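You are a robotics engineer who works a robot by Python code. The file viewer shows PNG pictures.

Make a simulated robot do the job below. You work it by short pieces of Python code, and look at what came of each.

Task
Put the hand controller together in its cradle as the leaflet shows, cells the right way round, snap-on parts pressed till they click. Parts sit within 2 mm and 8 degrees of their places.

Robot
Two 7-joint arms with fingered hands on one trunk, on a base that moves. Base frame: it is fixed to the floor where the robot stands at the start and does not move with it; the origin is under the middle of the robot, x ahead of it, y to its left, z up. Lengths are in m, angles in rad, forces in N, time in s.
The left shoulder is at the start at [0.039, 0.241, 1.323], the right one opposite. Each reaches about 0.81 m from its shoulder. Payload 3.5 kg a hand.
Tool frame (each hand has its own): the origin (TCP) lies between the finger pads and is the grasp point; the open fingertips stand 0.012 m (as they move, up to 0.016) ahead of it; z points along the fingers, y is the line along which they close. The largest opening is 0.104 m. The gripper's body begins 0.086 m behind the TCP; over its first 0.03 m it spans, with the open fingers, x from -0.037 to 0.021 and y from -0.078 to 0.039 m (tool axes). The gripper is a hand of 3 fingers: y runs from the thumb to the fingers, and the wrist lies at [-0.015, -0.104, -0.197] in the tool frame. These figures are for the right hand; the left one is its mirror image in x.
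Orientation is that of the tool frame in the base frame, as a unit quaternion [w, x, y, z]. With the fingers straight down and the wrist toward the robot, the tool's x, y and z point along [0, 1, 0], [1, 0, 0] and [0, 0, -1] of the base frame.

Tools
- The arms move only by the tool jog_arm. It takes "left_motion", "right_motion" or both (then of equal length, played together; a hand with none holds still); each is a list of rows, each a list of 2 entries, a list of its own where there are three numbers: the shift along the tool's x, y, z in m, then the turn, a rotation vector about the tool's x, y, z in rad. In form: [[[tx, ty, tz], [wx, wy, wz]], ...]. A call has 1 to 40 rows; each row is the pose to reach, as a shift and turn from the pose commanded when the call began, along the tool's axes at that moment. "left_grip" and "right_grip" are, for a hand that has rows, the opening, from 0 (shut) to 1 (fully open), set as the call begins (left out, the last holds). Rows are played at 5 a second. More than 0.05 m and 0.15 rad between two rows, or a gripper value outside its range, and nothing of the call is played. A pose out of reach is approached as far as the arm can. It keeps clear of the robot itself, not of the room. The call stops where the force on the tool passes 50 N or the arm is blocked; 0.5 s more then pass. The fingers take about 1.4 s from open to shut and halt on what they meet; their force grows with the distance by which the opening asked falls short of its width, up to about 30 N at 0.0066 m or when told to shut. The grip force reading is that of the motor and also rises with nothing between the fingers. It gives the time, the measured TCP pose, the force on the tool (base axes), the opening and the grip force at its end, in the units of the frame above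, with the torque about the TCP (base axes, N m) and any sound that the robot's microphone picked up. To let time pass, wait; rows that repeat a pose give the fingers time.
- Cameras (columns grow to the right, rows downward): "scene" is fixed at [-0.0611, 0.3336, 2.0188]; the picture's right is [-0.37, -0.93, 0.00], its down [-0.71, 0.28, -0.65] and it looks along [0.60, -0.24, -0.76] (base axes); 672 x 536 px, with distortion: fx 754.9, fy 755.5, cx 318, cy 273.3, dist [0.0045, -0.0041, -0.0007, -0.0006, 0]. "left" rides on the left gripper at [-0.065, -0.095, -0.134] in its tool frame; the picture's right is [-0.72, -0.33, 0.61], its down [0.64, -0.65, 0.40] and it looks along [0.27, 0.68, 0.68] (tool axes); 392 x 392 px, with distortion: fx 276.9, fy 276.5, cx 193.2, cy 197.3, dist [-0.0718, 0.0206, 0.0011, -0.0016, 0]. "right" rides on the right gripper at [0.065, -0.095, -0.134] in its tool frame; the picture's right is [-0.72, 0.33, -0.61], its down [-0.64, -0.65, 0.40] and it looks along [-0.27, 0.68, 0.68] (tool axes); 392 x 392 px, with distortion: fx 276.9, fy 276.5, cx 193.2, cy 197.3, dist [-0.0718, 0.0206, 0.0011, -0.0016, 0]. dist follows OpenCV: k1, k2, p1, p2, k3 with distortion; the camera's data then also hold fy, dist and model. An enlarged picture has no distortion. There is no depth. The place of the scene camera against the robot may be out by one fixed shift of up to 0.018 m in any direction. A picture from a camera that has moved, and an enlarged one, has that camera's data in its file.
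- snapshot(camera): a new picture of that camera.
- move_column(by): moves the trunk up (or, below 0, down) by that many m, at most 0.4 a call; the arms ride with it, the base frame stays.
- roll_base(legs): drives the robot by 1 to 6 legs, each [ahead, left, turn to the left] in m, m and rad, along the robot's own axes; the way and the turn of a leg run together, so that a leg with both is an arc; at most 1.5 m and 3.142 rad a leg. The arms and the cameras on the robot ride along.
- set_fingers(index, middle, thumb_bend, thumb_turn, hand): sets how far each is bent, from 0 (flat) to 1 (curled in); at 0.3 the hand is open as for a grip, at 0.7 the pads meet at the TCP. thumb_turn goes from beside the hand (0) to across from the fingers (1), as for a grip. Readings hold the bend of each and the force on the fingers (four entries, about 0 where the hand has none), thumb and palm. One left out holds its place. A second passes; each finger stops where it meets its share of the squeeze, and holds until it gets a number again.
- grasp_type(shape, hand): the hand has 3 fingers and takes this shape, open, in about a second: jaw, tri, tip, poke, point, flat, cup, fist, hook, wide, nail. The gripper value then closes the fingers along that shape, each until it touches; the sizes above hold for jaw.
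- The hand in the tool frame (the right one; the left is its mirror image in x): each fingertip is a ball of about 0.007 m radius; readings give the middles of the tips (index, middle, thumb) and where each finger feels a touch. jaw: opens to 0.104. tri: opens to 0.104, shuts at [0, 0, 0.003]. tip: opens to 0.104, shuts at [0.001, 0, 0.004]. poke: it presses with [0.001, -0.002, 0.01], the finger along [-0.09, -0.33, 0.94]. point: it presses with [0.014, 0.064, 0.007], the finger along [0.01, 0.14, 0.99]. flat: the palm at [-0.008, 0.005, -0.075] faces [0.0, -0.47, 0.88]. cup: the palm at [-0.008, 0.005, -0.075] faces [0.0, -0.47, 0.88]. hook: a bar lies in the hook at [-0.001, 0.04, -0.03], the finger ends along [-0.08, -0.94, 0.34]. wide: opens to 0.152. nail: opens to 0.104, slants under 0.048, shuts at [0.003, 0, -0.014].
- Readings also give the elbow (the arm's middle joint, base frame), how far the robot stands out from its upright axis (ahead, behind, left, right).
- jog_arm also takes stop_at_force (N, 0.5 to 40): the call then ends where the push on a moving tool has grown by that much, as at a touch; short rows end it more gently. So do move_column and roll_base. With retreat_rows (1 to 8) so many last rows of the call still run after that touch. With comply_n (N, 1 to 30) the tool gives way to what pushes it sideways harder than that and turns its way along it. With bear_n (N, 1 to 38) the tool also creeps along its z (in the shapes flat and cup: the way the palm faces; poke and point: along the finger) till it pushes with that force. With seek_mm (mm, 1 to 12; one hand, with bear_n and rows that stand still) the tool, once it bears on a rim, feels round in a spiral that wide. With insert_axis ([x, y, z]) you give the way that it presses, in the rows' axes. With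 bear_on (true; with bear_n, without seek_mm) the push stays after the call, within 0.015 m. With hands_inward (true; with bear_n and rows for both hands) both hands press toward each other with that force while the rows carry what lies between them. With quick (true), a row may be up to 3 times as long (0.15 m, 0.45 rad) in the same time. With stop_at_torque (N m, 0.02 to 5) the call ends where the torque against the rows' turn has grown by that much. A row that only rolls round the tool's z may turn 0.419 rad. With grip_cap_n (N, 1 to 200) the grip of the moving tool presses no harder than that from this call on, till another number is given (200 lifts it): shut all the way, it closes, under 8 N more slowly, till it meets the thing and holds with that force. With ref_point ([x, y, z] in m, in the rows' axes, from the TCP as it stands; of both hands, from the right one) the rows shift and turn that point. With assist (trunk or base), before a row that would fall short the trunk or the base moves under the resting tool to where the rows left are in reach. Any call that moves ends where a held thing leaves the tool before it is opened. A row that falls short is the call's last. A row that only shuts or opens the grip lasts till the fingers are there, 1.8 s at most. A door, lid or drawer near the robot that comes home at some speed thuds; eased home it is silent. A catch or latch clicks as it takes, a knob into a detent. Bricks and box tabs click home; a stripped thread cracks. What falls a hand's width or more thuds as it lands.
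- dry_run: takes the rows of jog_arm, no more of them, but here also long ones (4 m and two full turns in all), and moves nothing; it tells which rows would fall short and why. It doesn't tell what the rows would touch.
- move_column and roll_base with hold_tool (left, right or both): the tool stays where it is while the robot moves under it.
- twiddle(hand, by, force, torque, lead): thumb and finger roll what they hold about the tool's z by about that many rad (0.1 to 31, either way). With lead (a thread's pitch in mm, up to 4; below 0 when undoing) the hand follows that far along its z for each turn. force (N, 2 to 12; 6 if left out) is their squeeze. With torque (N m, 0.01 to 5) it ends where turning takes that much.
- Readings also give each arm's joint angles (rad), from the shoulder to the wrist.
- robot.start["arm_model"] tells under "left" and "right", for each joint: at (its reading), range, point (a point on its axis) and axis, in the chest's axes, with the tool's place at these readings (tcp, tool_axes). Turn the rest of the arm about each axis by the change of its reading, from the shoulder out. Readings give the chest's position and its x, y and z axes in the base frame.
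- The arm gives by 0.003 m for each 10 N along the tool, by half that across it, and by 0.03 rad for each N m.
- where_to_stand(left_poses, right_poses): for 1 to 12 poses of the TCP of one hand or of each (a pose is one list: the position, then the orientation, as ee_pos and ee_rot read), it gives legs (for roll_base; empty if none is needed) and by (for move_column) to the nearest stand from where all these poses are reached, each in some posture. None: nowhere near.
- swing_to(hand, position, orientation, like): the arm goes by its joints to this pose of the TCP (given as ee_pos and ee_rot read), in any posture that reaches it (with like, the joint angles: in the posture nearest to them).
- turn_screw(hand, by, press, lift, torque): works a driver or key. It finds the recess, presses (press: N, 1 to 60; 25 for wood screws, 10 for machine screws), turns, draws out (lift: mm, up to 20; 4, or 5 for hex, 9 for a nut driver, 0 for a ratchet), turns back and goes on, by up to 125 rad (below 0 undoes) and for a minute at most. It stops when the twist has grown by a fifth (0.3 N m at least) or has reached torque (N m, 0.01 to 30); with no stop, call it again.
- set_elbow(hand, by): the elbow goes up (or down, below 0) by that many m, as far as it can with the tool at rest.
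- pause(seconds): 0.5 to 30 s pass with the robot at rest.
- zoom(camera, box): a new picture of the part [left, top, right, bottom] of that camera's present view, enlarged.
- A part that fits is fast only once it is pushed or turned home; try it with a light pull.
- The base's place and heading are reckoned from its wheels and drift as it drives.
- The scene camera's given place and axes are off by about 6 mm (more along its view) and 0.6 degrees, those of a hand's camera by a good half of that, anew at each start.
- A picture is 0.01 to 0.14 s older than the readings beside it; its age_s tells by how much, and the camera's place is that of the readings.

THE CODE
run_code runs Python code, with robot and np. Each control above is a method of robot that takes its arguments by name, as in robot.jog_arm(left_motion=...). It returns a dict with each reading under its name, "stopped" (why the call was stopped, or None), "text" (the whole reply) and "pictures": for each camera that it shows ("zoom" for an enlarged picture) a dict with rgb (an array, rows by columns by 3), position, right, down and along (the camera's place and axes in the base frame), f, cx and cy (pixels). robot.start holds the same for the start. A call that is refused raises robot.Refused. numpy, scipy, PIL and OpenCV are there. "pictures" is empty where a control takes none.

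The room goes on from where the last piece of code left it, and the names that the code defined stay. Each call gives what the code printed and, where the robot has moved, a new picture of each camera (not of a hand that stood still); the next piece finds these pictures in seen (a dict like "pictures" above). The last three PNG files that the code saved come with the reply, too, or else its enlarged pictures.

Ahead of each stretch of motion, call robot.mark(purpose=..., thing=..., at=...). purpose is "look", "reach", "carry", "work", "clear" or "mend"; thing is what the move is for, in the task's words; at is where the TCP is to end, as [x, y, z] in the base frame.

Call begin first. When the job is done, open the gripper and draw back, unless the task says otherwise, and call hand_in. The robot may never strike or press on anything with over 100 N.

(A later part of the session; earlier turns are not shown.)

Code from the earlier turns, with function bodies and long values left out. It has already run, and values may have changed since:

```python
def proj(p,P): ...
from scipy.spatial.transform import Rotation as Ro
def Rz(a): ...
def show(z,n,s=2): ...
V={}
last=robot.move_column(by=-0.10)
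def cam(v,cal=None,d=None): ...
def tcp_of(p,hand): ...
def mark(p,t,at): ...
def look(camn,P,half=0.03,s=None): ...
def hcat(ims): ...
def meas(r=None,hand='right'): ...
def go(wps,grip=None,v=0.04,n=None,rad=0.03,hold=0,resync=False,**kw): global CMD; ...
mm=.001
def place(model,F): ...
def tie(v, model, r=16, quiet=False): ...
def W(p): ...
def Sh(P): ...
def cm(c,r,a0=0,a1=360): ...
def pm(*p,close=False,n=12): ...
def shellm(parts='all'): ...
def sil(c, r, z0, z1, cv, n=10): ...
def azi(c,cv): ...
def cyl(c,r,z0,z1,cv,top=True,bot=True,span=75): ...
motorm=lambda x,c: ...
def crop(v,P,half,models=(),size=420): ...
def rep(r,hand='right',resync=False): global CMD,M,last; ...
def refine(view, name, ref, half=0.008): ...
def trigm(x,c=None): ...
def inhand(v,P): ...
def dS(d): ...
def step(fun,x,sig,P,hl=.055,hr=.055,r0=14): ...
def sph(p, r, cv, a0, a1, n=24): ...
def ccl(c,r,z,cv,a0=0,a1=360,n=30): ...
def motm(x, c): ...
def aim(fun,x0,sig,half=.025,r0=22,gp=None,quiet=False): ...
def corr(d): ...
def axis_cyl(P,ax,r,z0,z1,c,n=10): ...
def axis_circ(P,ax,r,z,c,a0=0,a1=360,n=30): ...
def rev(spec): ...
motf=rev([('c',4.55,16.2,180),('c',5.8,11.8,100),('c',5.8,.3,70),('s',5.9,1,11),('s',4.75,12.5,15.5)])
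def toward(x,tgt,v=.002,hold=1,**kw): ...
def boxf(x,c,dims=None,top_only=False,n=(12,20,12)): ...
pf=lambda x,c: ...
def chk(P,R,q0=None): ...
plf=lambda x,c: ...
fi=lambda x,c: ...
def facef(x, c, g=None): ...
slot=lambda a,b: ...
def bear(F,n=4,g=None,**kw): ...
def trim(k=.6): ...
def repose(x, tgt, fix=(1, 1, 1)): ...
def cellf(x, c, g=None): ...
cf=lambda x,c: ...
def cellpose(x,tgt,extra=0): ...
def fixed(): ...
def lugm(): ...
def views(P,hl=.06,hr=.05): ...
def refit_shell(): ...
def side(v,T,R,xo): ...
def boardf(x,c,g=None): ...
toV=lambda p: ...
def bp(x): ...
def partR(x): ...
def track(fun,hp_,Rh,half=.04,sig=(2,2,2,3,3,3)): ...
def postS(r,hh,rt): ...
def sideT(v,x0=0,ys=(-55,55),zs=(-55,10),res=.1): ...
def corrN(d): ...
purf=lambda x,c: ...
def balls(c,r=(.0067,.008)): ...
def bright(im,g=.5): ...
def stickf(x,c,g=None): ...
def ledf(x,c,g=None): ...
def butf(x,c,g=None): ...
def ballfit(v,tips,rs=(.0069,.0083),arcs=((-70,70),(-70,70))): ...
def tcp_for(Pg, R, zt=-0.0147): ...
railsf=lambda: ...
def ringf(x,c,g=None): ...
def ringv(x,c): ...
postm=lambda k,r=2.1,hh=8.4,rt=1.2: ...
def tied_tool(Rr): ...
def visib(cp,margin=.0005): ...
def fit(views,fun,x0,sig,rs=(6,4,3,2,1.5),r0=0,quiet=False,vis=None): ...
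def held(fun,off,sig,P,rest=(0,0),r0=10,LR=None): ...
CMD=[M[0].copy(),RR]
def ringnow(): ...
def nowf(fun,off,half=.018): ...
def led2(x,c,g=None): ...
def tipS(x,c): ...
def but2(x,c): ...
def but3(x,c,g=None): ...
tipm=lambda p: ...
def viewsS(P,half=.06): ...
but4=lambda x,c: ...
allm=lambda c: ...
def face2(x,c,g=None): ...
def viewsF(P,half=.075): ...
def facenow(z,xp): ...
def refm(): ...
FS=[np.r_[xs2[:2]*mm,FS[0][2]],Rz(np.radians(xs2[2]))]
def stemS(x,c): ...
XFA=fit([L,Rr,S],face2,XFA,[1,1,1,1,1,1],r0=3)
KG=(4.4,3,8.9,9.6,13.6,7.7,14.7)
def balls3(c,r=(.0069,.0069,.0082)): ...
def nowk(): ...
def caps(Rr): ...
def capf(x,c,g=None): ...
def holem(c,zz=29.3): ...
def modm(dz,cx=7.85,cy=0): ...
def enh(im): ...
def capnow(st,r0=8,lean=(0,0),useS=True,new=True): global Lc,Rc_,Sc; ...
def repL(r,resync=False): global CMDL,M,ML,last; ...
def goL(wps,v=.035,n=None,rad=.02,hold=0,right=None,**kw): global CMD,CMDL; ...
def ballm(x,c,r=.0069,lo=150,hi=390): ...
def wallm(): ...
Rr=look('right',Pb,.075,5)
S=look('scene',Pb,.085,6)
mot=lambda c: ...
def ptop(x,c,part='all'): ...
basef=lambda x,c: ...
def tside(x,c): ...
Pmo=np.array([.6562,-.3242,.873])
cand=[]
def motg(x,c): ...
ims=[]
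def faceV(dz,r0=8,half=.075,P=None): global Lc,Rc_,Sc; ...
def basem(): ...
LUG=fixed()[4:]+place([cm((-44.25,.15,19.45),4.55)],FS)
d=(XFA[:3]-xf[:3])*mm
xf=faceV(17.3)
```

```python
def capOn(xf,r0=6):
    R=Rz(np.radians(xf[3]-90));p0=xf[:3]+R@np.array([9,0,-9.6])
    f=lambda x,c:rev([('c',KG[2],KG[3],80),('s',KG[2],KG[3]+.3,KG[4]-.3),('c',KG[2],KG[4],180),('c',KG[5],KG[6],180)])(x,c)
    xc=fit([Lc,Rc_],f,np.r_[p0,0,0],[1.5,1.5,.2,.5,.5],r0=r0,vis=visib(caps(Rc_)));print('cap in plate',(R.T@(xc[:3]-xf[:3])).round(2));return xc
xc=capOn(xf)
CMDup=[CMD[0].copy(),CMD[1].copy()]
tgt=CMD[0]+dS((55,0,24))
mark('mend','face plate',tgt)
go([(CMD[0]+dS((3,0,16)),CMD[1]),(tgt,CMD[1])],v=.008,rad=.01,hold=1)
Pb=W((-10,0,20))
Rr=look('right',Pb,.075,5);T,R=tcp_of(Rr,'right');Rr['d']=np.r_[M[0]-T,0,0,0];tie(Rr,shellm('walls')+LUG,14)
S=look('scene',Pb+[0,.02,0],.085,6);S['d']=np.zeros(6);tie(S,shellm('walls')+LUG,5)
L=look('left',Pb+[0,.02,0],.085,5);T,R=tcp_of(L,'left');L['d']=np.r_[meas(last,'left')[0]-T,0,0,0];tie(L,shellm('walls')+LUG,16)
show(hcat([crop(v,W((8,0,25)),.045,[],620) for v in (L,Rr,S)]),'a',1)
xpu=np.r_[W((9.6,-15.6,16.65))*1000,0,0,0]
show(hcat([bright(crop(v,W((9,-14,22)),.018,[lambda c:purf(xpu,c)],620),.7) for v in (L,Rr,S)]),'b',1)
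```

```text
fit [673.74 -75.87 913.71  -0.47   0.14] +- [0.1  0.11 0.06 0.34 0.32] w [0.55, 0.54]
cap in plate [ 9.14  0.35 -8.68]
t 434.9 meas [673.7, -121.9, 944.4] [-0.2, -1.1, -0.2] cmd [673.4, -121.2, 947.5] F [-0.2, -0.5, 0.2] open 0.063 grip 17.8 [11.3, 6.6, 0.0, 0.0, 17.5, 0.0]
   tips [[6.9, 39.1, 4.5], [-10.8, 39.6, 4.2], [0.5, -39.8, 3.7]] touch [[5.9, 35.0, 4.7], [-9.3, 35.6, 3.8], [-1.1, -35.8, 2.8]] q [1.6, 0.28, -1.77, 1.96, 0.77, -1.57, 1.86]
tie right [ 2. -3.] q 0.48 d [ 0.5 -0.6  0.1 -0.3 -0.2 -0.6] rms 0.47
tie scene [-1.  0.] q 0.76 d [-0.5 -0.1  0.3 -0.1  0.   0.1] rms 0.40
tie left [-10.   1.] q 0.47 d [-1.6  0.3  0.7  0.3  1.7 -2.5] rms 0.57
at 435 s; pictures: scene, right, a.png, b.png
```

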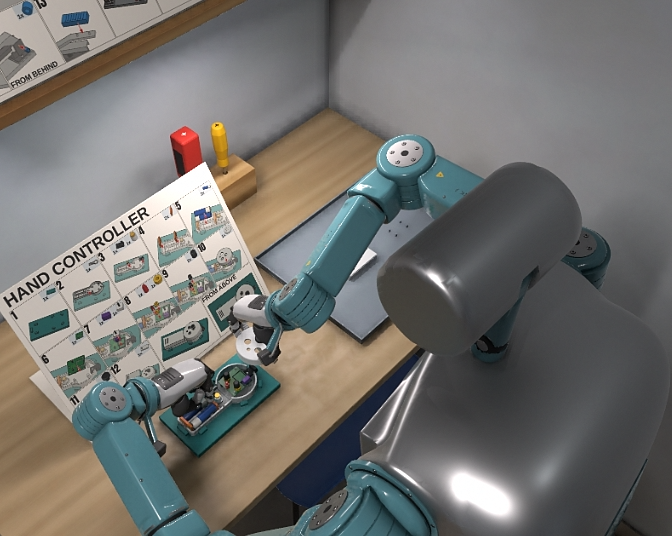

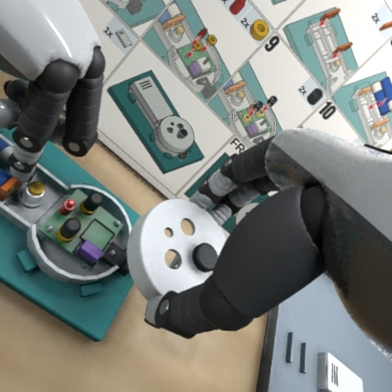

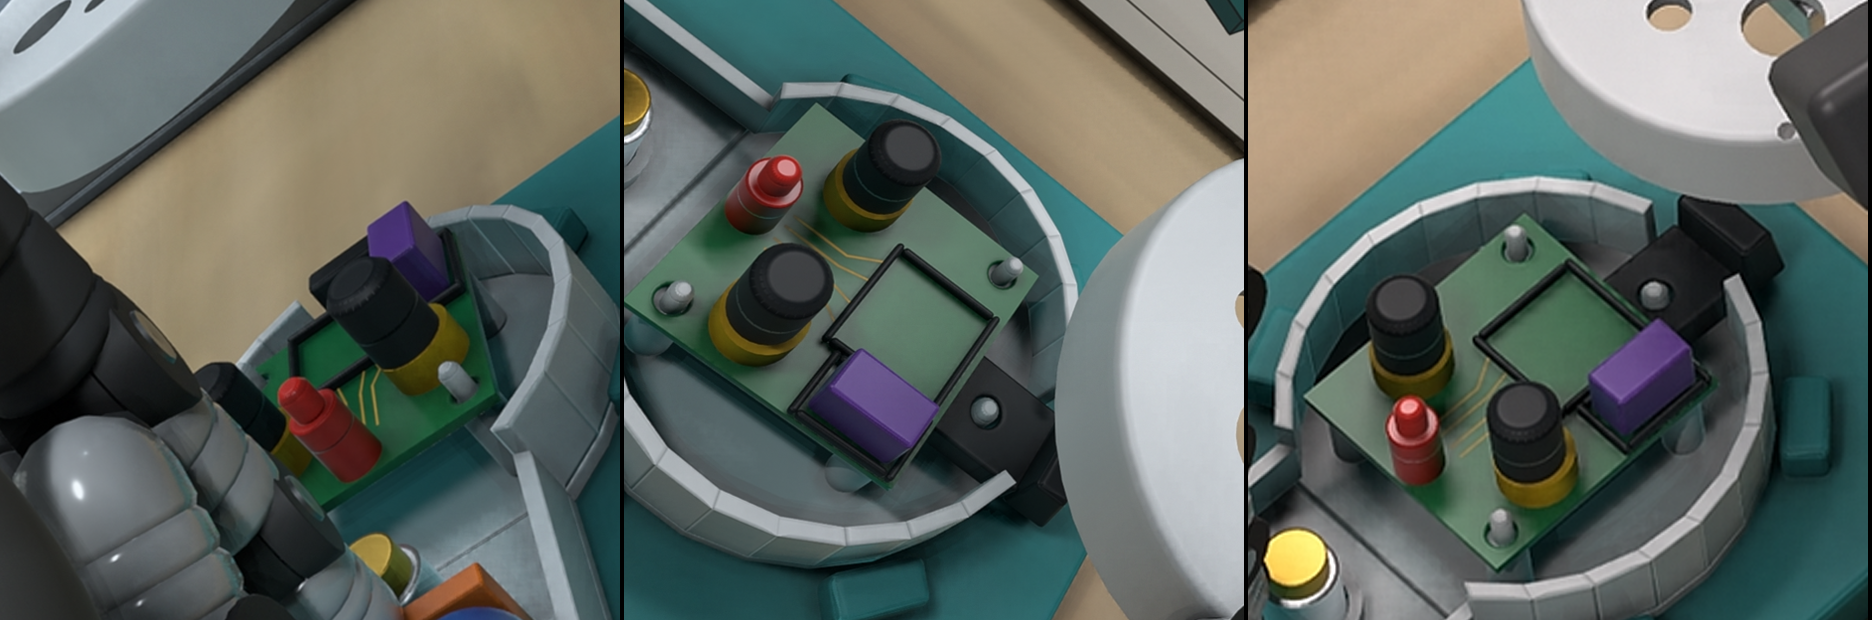

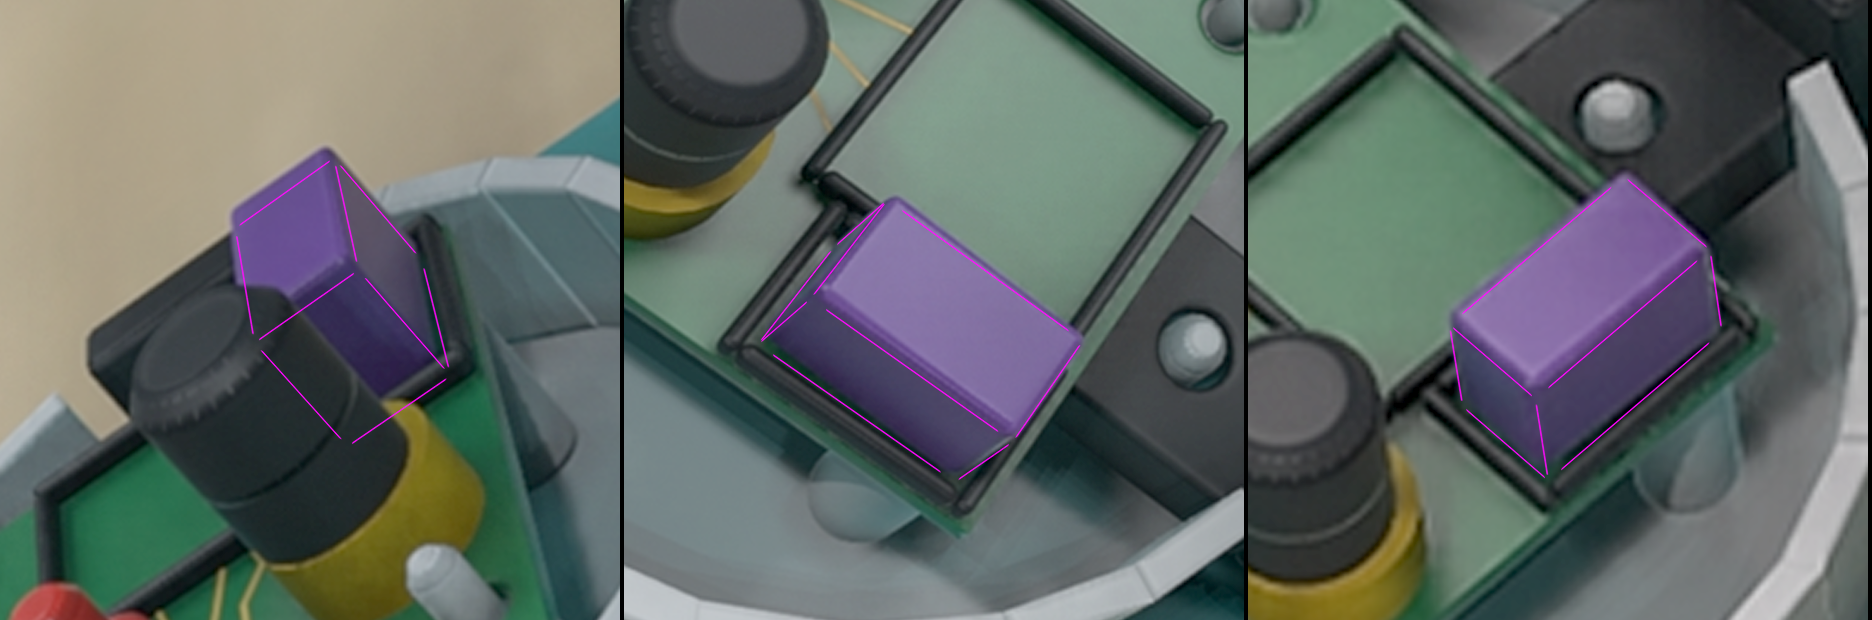

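```python
vs=[L,Rr,S]
xbd=fit([Rr,S,L],boardf,np.r_[W((-1.3,0,16.65))*1000,0,0,0],[1,1,1,1,.5,.5],r0=5);print('board',Sh(xbd[:3]*mm))
pf2=lambda x,c:boxf(x[:6],c,(x[6],x[7],x[8]))
xp_=fit(vs,pf2,np.r_[W((9.6,-15.6,17.0))*1000,0,0,0,13.8,7.3,8.9],[1,1,1,2,1,1,.3,.3,1],r0=4);print('purple bottom',Sh(xp_[:3]*mm),'top',Sh(xp_[:3]*mm)[2]+xp_[8])
xl_=fit(vs,led2,np.r_[W((-20,0,16.7))*1000,0,0],[1,1,1,1,1],r0=5);print('led',Sh(xl_[:3]*mm))
xn_=fit(vs,but4,np.r_[W((-10,-13,21.8))*1000,0,0],[1,1,1,1,1],r0=5);print('but near',Sh(xn_[:3]*mm))
xf_=fit([Rr,S],but4,np.r_[W((-10,13,21.8))*1000,0,0],[1,1,1,1,1],r0=5);print('but far',Sh(xf_[:3]*mm))
xtg=fit([Rr,S],lambda x,c:trigm(x),np.r_[W((25.4,0,8.4))*1000,0,0,0],[1.5,1.5,2,4,2,2],r0=6);print('trigger top',Sh(xtg[:3]*mm))
show(hcat([bright(crop(v,W((9,-14,22)),.014,[lambda c:pf2(xp_,c),lambda c:boardf(xbd,c)],620),.6) for v in (L,Rr,S)]),'a',1)
show(hcat([bright(crop(v,W((9,-14,22)),.014,[],620),.5) for v in (L,Rr,S)]),'b',1)
```

```text
fit [674.01 -65.5  890.09  -0.15   0.33   0.27] +- [0.03 0.03 0.05 0.06 0.12 0.13] w [0.4, 0.45, 0.37]
board [-2.8121 -0.1569 16.4859]
fit [658.44 -77.8  891.63  -1.09  -0.4    0.38  13.79   7.29   8.66] +- [0.07 0.04 0.11 0.36 0.49 0.3  0.05 0.07 0.12] w [0.51, 0.62, 0.59]
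purple bottom [  9.4059 -15.7937  18.0325] top 26.691551233930035
fit [674.29 -48.15 890.31   0.29  -0.11] +- [0.06 0.06 0.05 0.33 0.33] w [0.41, 0.42, 0.44]
led [-20.1624   0.2115  16.7147]
fit [661.15 -58.37 895.42  -0.12  -0.09] +- [0.06 0.05 0.05 0.37 0.32] w [0.52, 0.75, 0.68]
but near [-10.0103 -12.9753  21.8169]
fit [687.3  -58.62 895.14  -0.14  -0.16] +- [0.15 0.06 0.22 0.53 0.38] w [0.6, 0.67]
but far [-9.6235 13.1692 21.5382]
fit [674.59 -93.44 882.64  -0.7    3.24  -0.57] +- [0.28 0.13 0.55 0.71 1.32 0.7 ] w [0.49, 0.43]
trigger top [25.1286  0.2799  9.0368]
at 435 s; pictures: a.png, b.png
```

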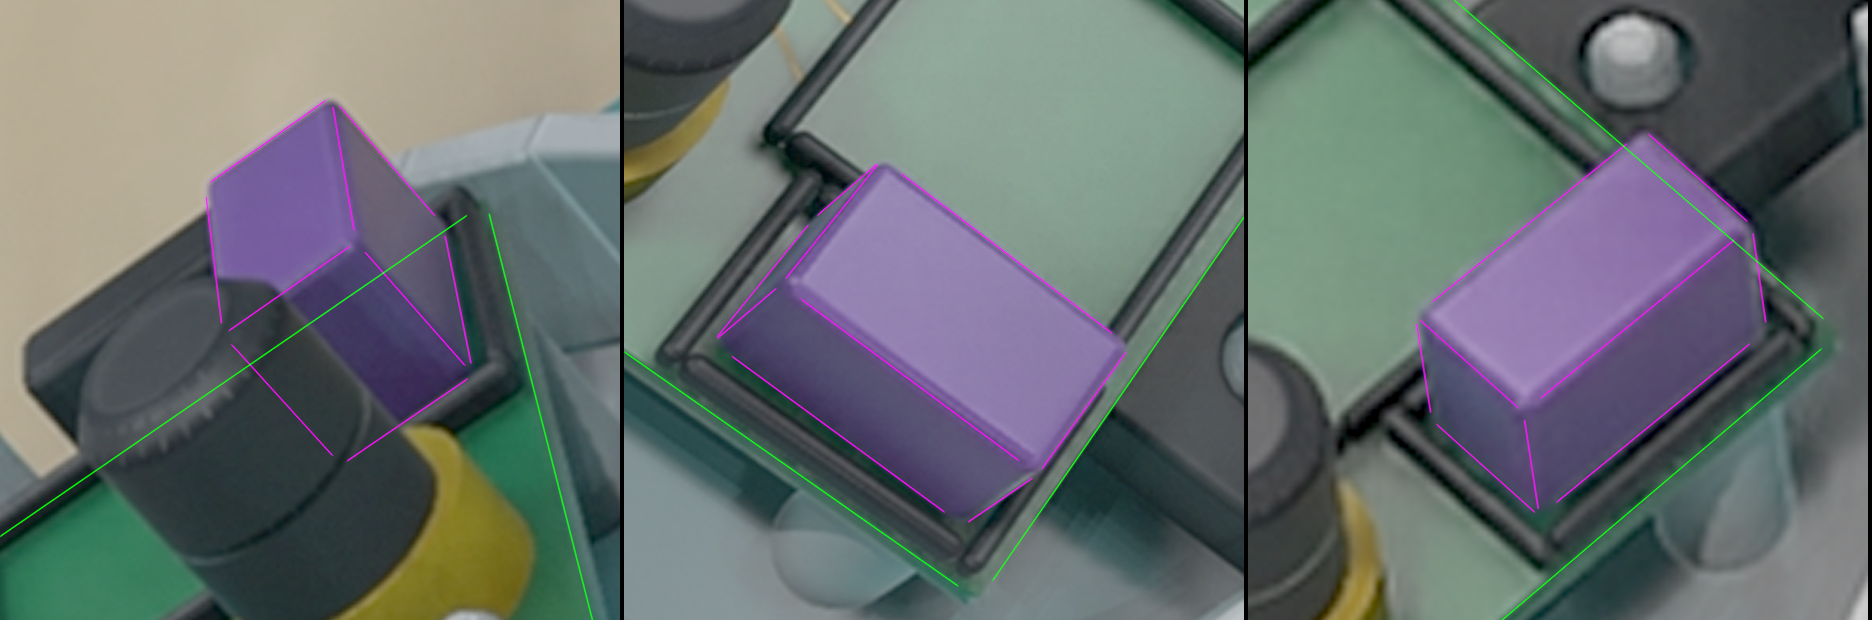

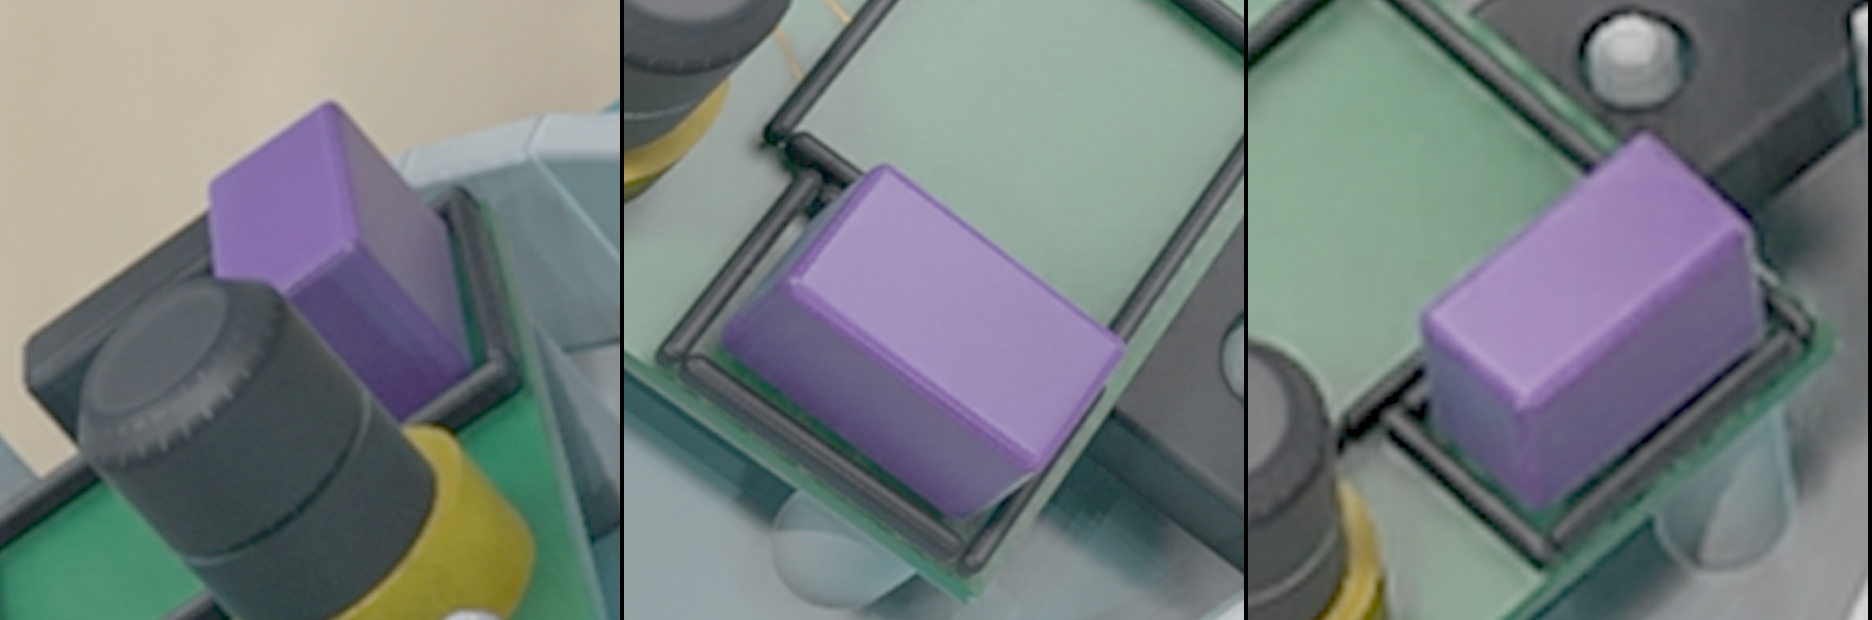

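```python
Ppu=np.array([.6545,-.574,.870]);cand=[]
for k in V:
    c=cam(V[k]);q=(Ppu-c['position'])@c['along']
    if q<=0.02: continue
    uv=proj(c,Ppu);h_,w_=V[k]['rgb'].shape[:2]
    if 10<uv[0]<w_-10 and 10<uv[1]<h_-10 and V[k]['rgb'][int(uv[1]),int(uv[0])].sum()>0: cand.append((round(c['f']/q/1000,1),k))
cand.sort(reverse=True);print(cand)
ims=[bright(crop(V[k],Ppu,.014,[],450),.6) for _,k in cand[:8]]
while len(ims)<8: ims.append(ims[-1]*0)
show(np.vstack([hcat(ims[:4]),hcat(ims[4:8])]),'a',1)
lv=V['L2']['rgb'];show(lv[270:520,340:560],'b',4)
```

```text
[(np.float64(9.2), 'R21'), (np.float64(6.4), 'R17'), (np.float64(2.9), 'D'), (np.float64(2.9), 'B'), (np.float64(1.1), 'L3'), (np.float64(0.8), 'R0')]
at 435 s; pictures: a.png, b.png
```

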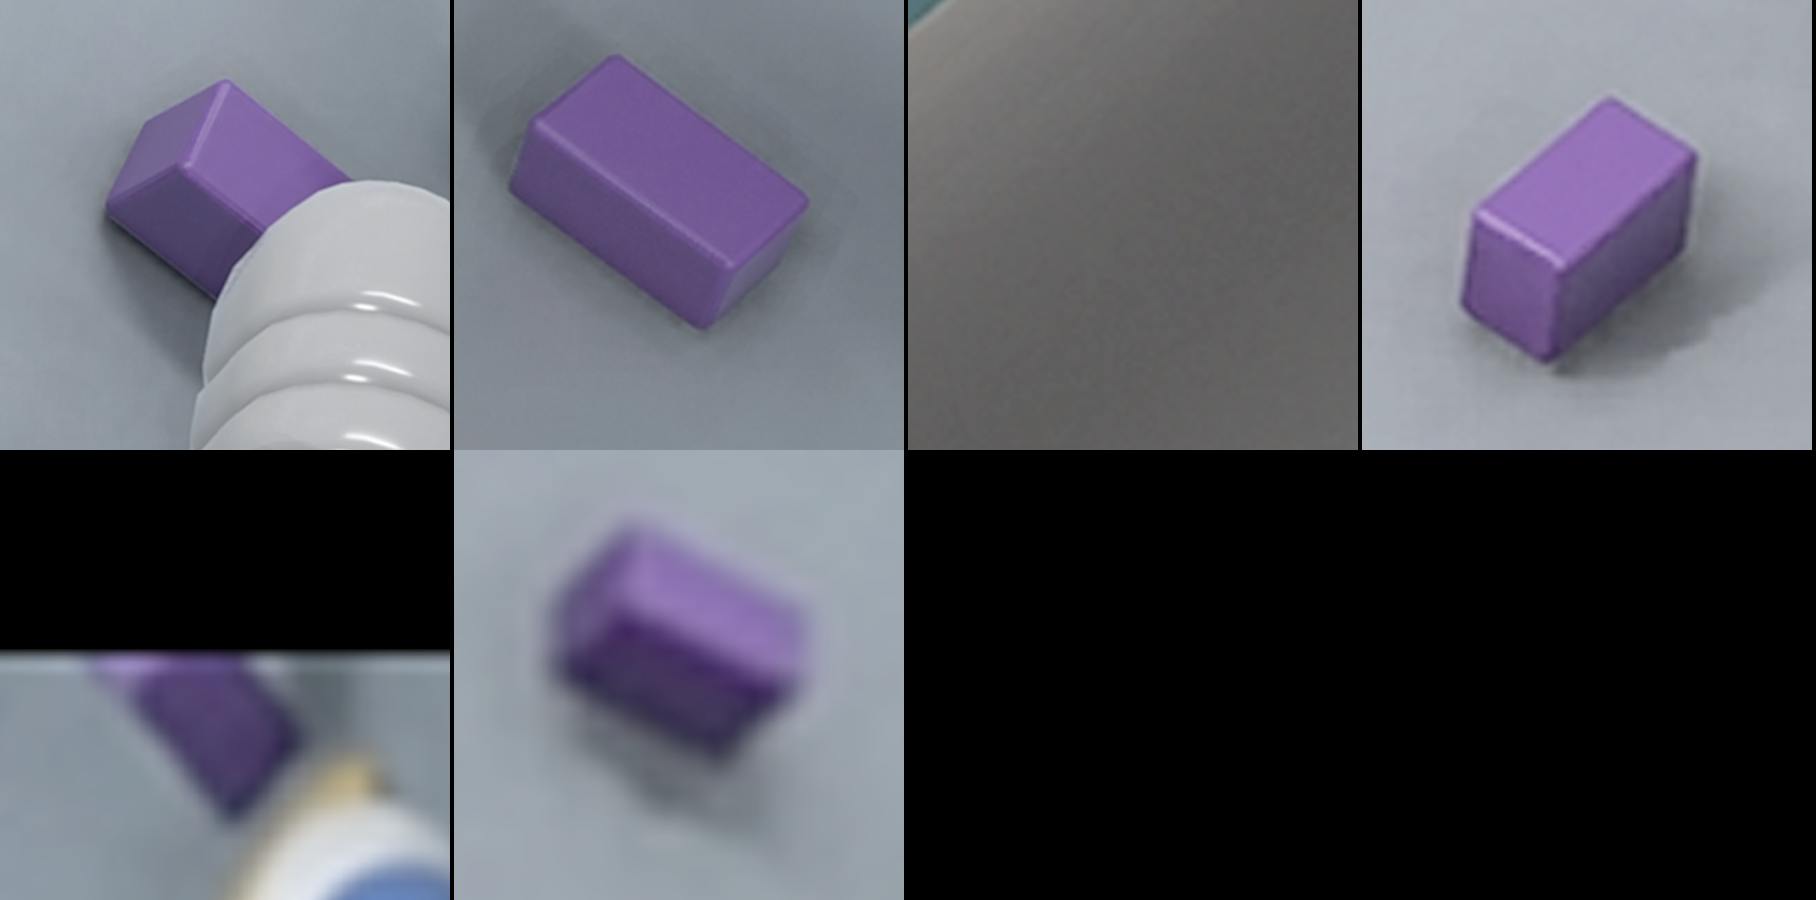

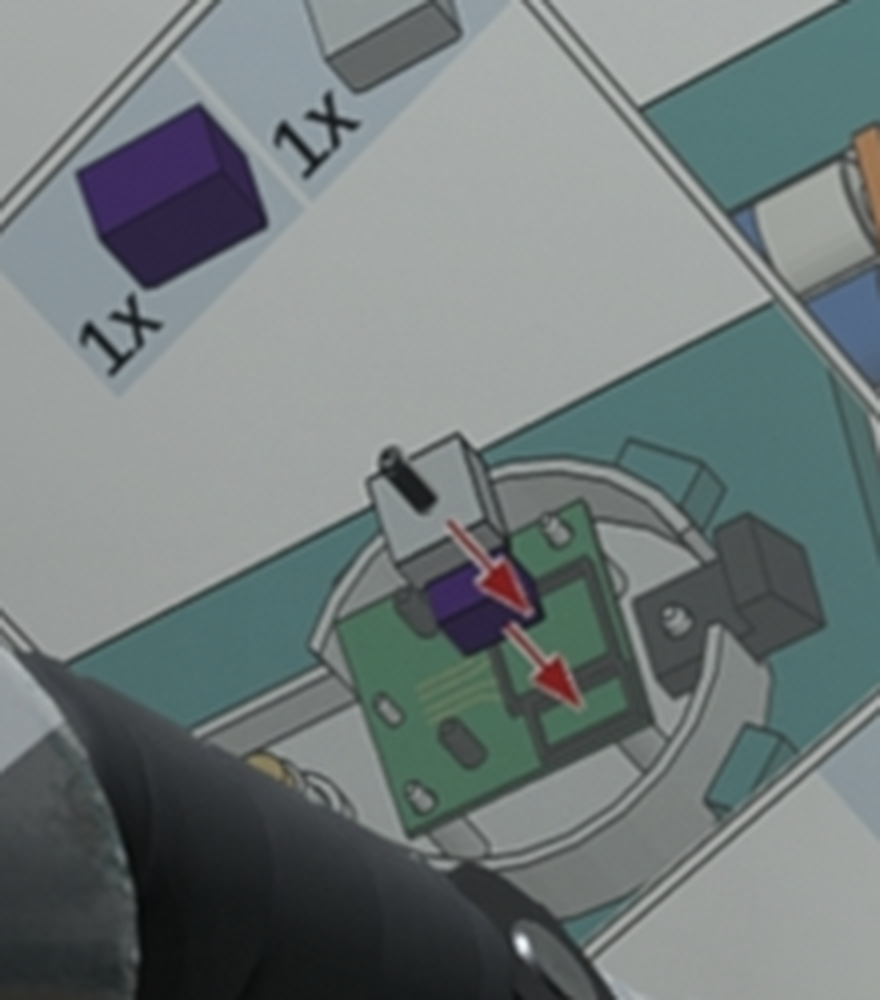

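```python
p=robot.snapshot(camera='right')['pictures']['right']
z9=robot.zoom(camera='right',box=[225,85,290,150])['pictures']['zoom']['rgb']
z8=robot.zoom(camera='right',box=[165,20,230,85])['pictures']['zoom']['rgb']
import cv2
up=lambda im,s:cv2.resize(np.asarray(im),None,fx=s,fy=s,interpolation=cv2.INTER_CUBIC)
show(hcat([up(z8,2),up(z9,2)]),'a',1)
show(hcat([up(lv[230:360,600:730],6),up(lv[40:170,790:920],6)]),'b',1)
```

```text
at 435 s; pictures: a.png, b.png
```

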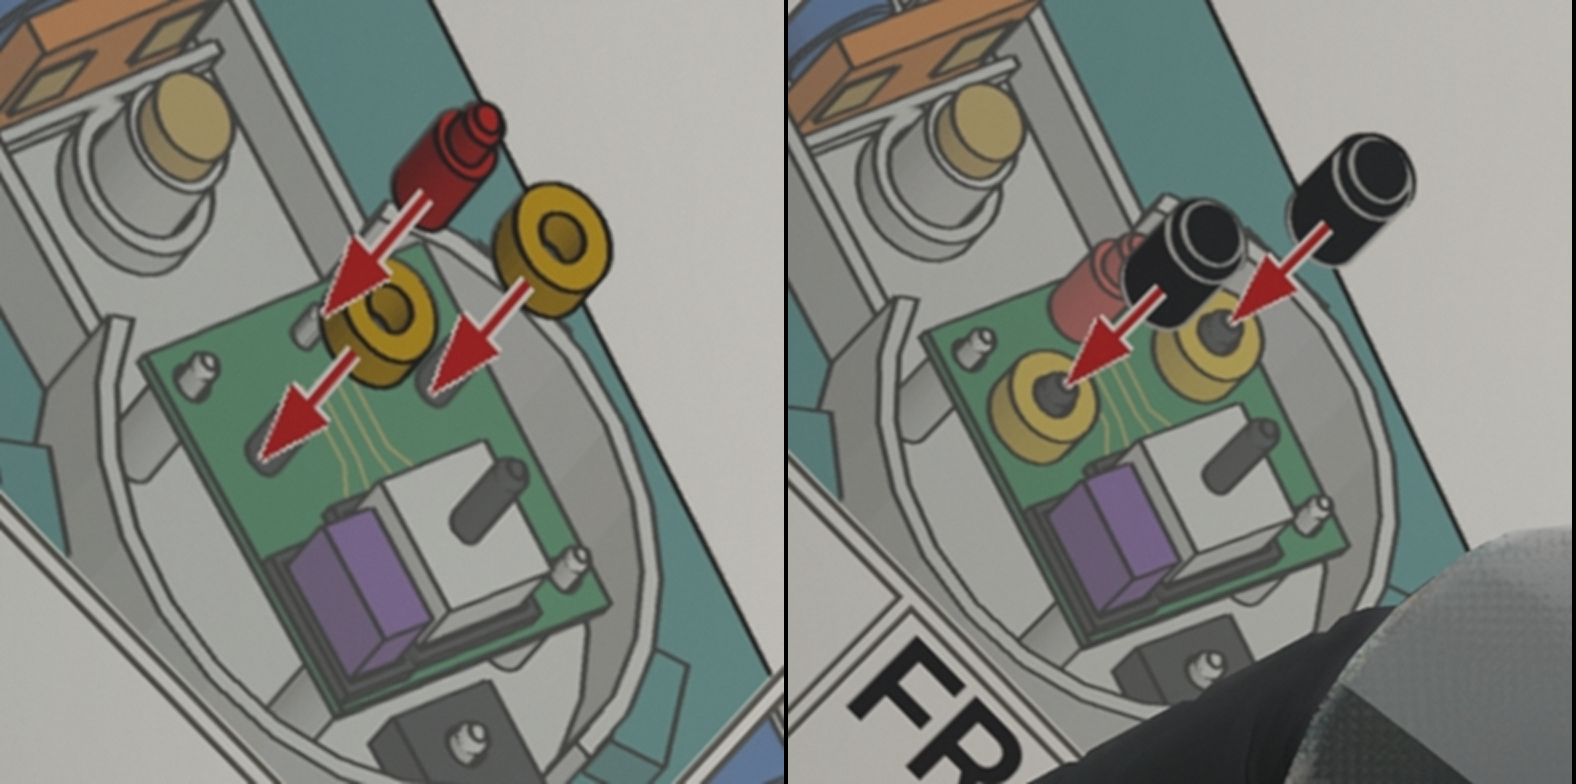

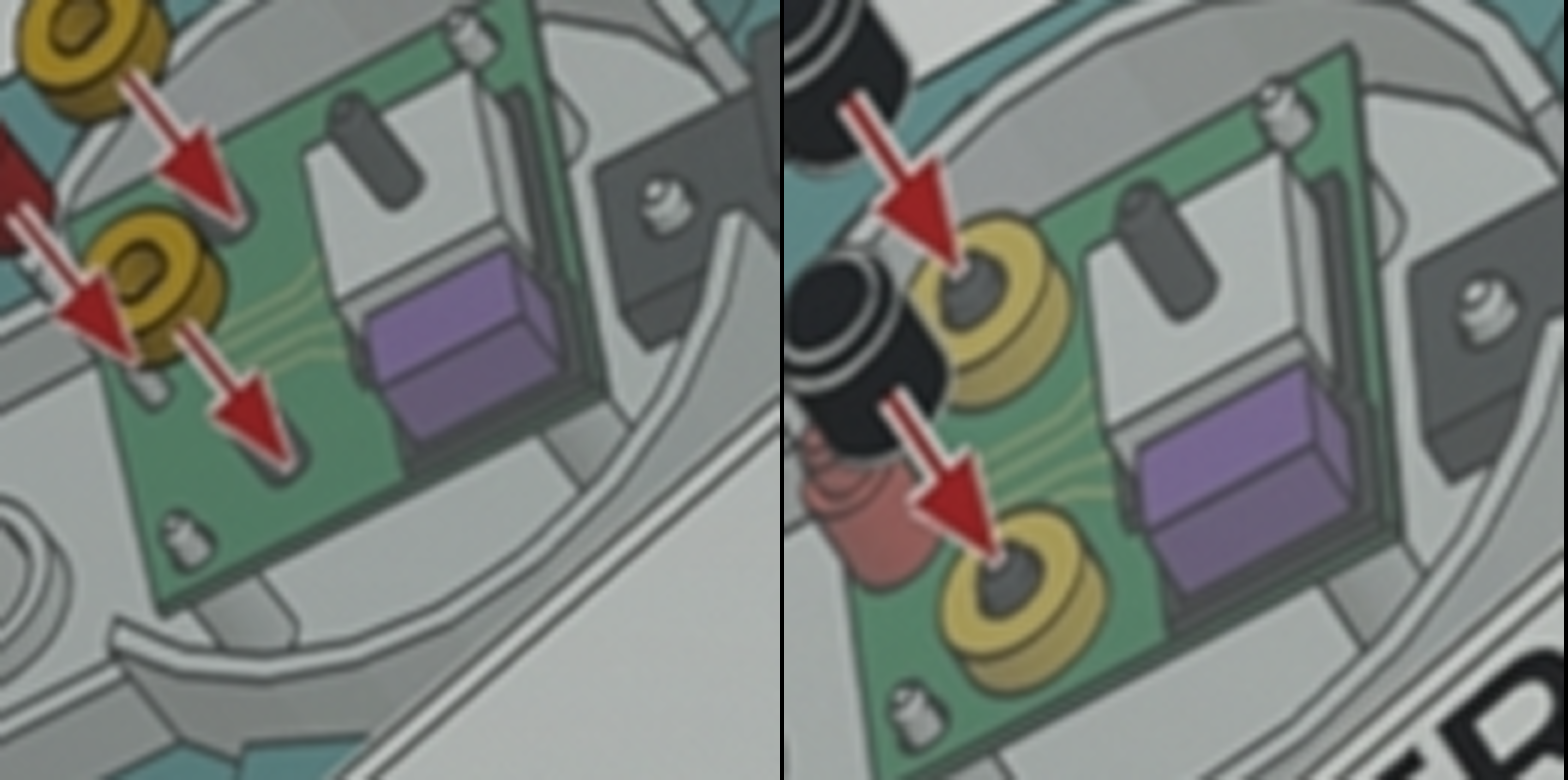

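```python
z9=robot.zoom(camera='right',box=[233,108,277,152])['pictures']['zoom']['rgb']
z8=robot.zoom(camera='right',box=[174,42,222,90])['pictures']['zoom']['rgb']
im=hcat([up(z8,2.3),up(z9,2.3)]);show(bright(im,.75),'a',1)
```

```text
at 435 s; pictures: a.png
```

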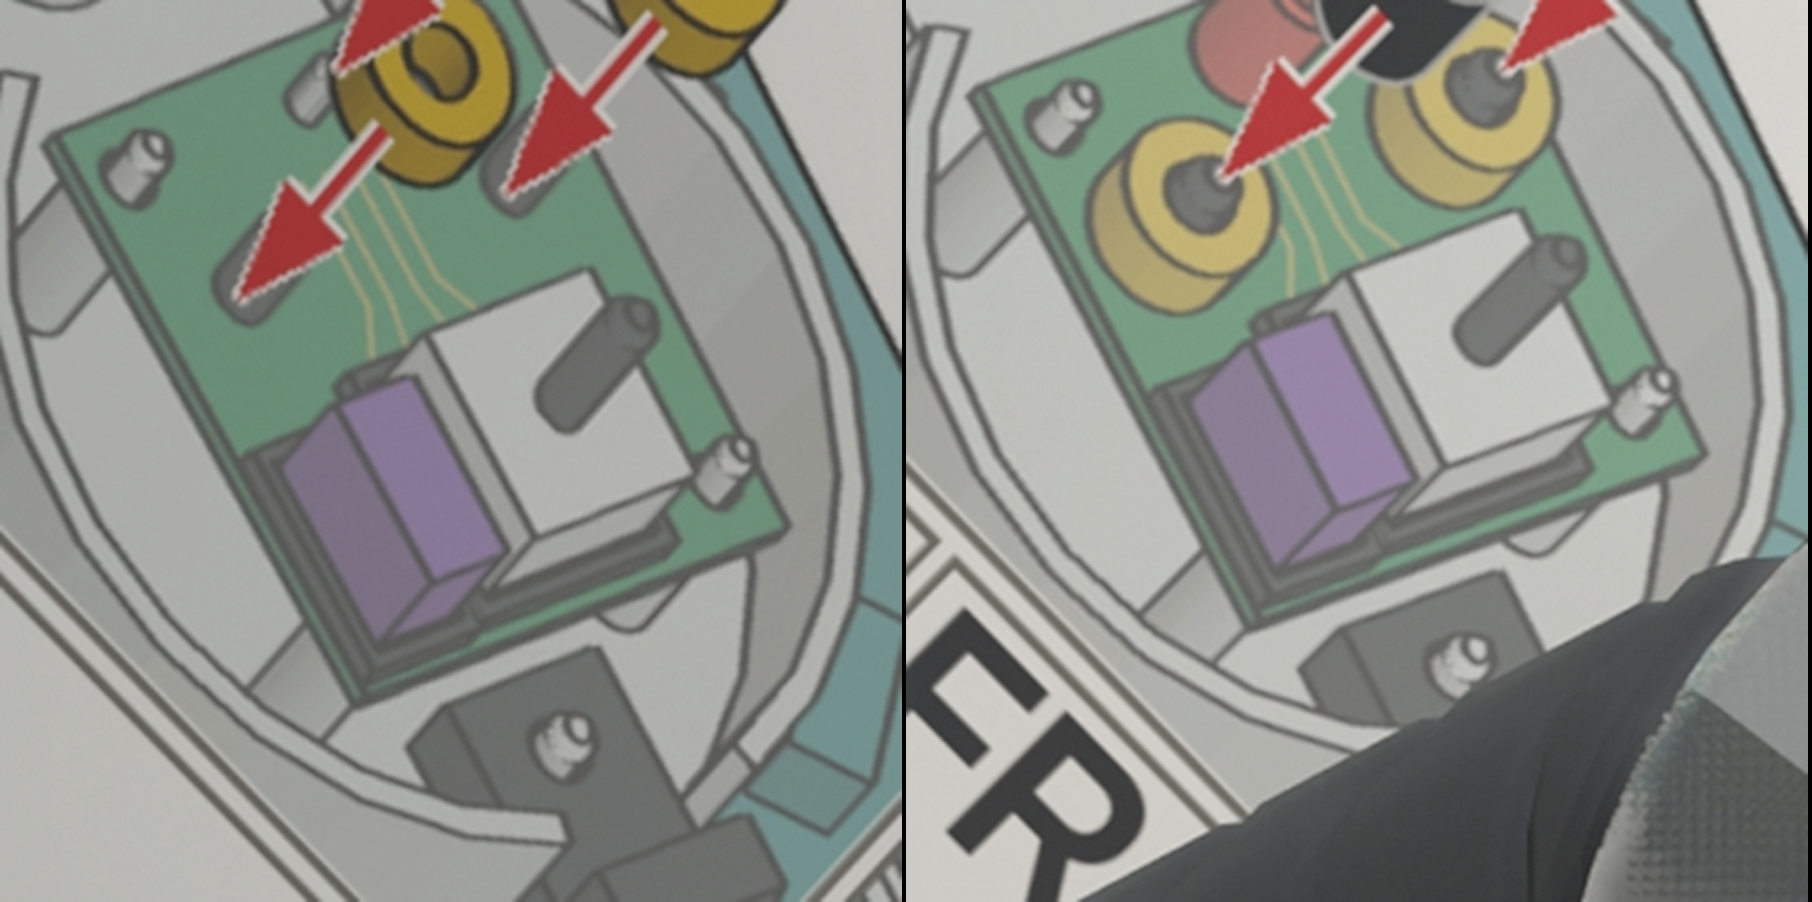

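```python
def trig2(x,c):
    R=Rz(np.radians(x[3]-90))@Ro.from_rotvec(np.radians([x[5],x[4],0])).as_matrix();t=x[6]
    o=[cm((0,0,0),2.65)]+pm((10.7,7.25,0),(-5.9,7.25,0),(-5.9,-7.25,0),(10.7,-7.25,0),n=16)+pm((10.9,7.2,6),(16.3,7.2,6),(16.3,-7.2,6),(10.9,-7.2,6),n=8)+pm((10,-7.25,-t),(-5.9,-7.25,-t),n=20)
    return place(o,(np.array(x[:3])*mm,R))
for k in ('R12','R13'):
    xx=fit([V[k]],trig2,[654.5,-408,871.3,0,0,0,6],[4,4,.01,3,.01,.01,1.5],r0=30,quiet=True);print(k,xx.round(2))
    if k=='R12': a0=crop(V[k],np.array(xx[:3])*mm,.02,[lambda c:trig2(xx,c)],600)
    else: a1=crop(V[k],np.array(xx[:3])*mm,.02,[lambda c:trig2(xx,c)],600)
xtg2=fit([Rr,S,V['R20']],trig2,np.r_[W((25.2,0.3,8.5))*1000,0,0,0,6],[1.5,1.5,1.5,4,.3,.3,1],r0=4);print(Sh(xtg2[:3]*mm))
b=[bright(crop(v,W((28,0,6)),.016,[lambda c:trig2(xtg2,c)],600),.6) for v in (Rr,S)]
show(np.vstack([hcat([a0,a1]),hcat(b)]),'a',1)
```

```text
R12 [ 655.55 -402.7   871.3    -0.66    0.     -0.      5.75]
R13 [ 655.98 -403.75  871.3    -0.5     0.      0.      5.87]
fit [674.64 -93.55 882.29  -0.81   0.12  -0.06   5.92] +- [0.19 0.1  0.38 0.32 0.29 0.26 0.15] w [0.39, 0.44, 0.46]
[25.242   0.328   8.6897]
at 435 s; pictures: a.png
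```

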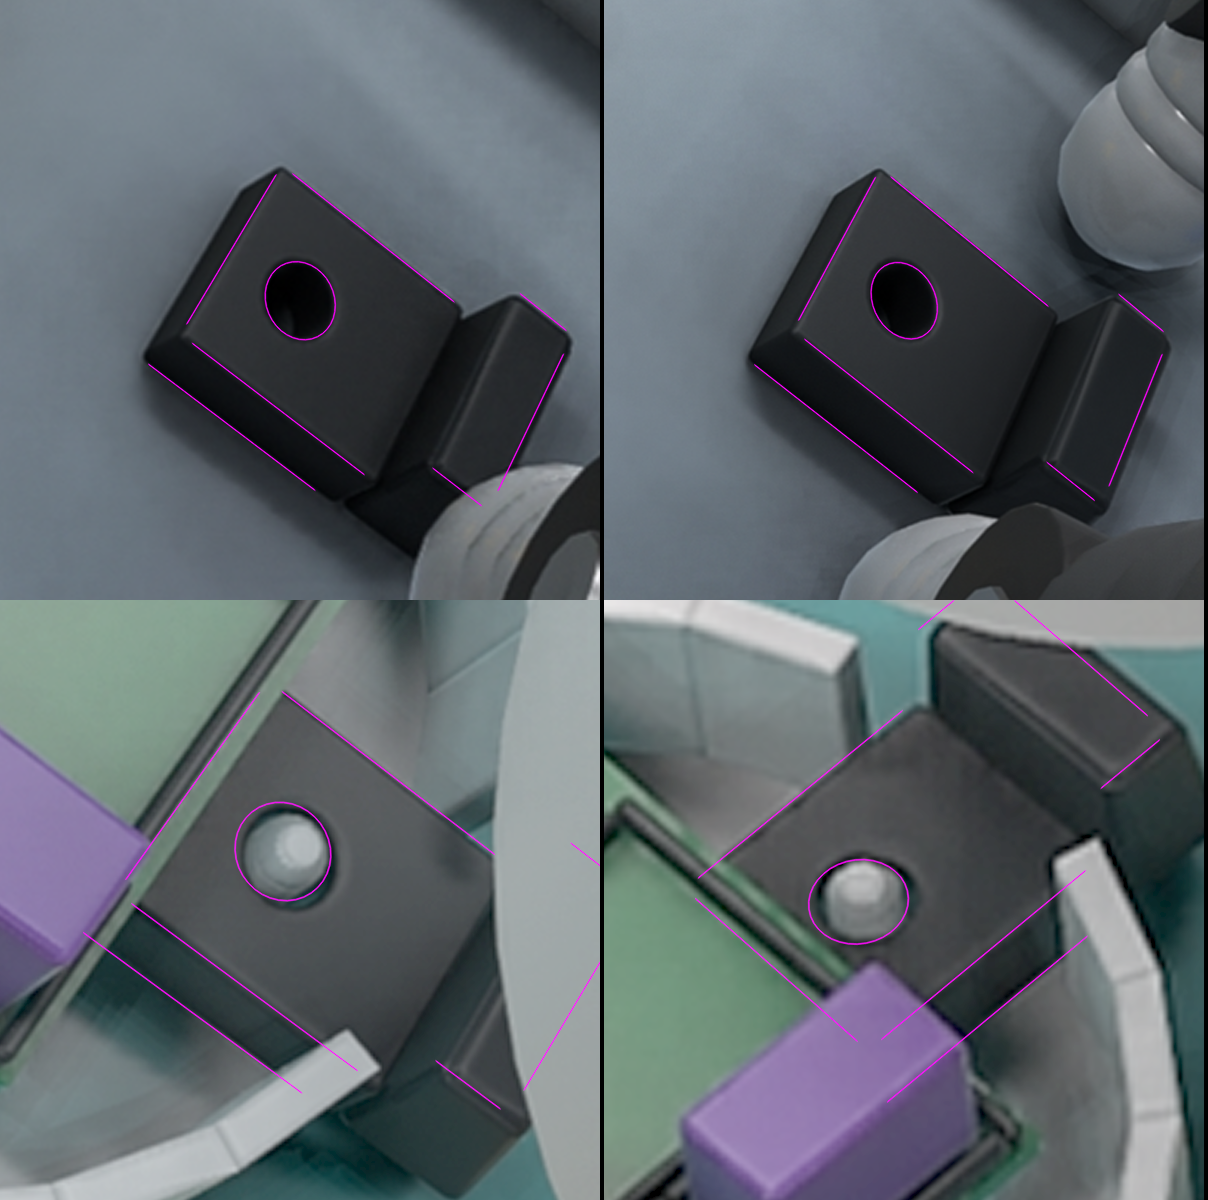

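```python
def blk(x,c):
    # x: hole centre at the underside, yaw, block from a to b, half width w, height H, plate thickness t
    a,b,w,H,t=x[4:9];R=Rz(np.radians(x[3]-90));P_=np.array(x[:3])*mm
    xb=np.r_[x[:3]+R@np.array([(a+b)/2,0,0]),x[3],0,0]
    o=[]
    if c['cam']=='left': return place(pm((a,w,H),(b,w,H),(b,-w,H),(a,-w,H),close=True,n=14),(P_,R))
    o=pm((a,w,H),(b,w,H),(b,-w,H),(a,-w,H),close=True,n=14)+pm((a,-w,0),(b,-w,0),n=10)+pm((a,-w,H),(a,-w,0),n=8)
    o+=[cm((0,0,t),2.65)]+pm((10.7,7.25,t),(-5.9,7.25,t),n=12)+pm((-5.9,-7.25,t),(9,-7.25,t),n=12)+pm((7,-7.25,0),(-5.9,-7.25,0),n=12)
    return place(o,(P_,R))
g=[]
for k,p in (('R12',(655.55,-402.7)),('R13',(655.98,-403.75))):
    xx=fit([V[k]],blk,[*p,865.45,-.6,10.9,16.5,7.5,11.9,5.85],[2,2,.01,2,.5,.5,.5,1,.5],r0=4,quiet=True);print(k,xx.round(2));g.append(xx)
gm=np.mean(g,0)[4:]
res=[]
for vv in ([L,Rr,S],[V['L20'],V['R20'],V['S20']]):
    xx=fit(vv,blk,np.r_[W((25.2,0.3,2.8))*1000,-.5,gm],[1.5,1.5,1.5,4,.05,.05,.05,.02,.02],r0=4);print(Sh(xx[:3]*mm));res.append(xx)
a=[bright(crop(v,W((34,0,9)),.016,[lambda c:blk(res[1],c)],600),.6) for v in (V['L20'],V['R20'],V['S20'])]
b=[bright(crop(V['R12'],np.array([.6555,-.411,.871]),.016,[lambda c:blk(g[0],c)],600),.6)]+[bright(crop(v,W((34,0,9)),.016,[lambda c:blk(res[0],c)],600),.6) for v in (L,S)]
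show(np.vstack([hcat(a),hcat(b)]),'a',1)
```

```text
R12 [ 655.59 -402.6   865.45   -0.73   11.06   16.79    6.96   12.      5.77]
R13 [ 655.96 -403.68  865.45   -0.69   11.26   17.09    7.31   11.45    5.87]
fit [675.48 -94.07 875.03  -2.17  11.17  16.94   7.09  11.73   5.82] +- [0.07 0.08 0.1  0.31 0.05 0.05 0.04 0.02 0.02] w [0.39, 0.36, 0.37]
[25.7619  1.1693  1.4342]
fit [675.12 -93.62 875.19   0.47  11.18  16.91   7.07  11.73   5.82] +- [0.07 0.08 0.11 0.28 0.05 0.05 0.03 0.02 0.02] w [0.65, 0.42, 0.33]
[25.3166  0.8081  1.5854]
at 435 s; pictures: a.png
```

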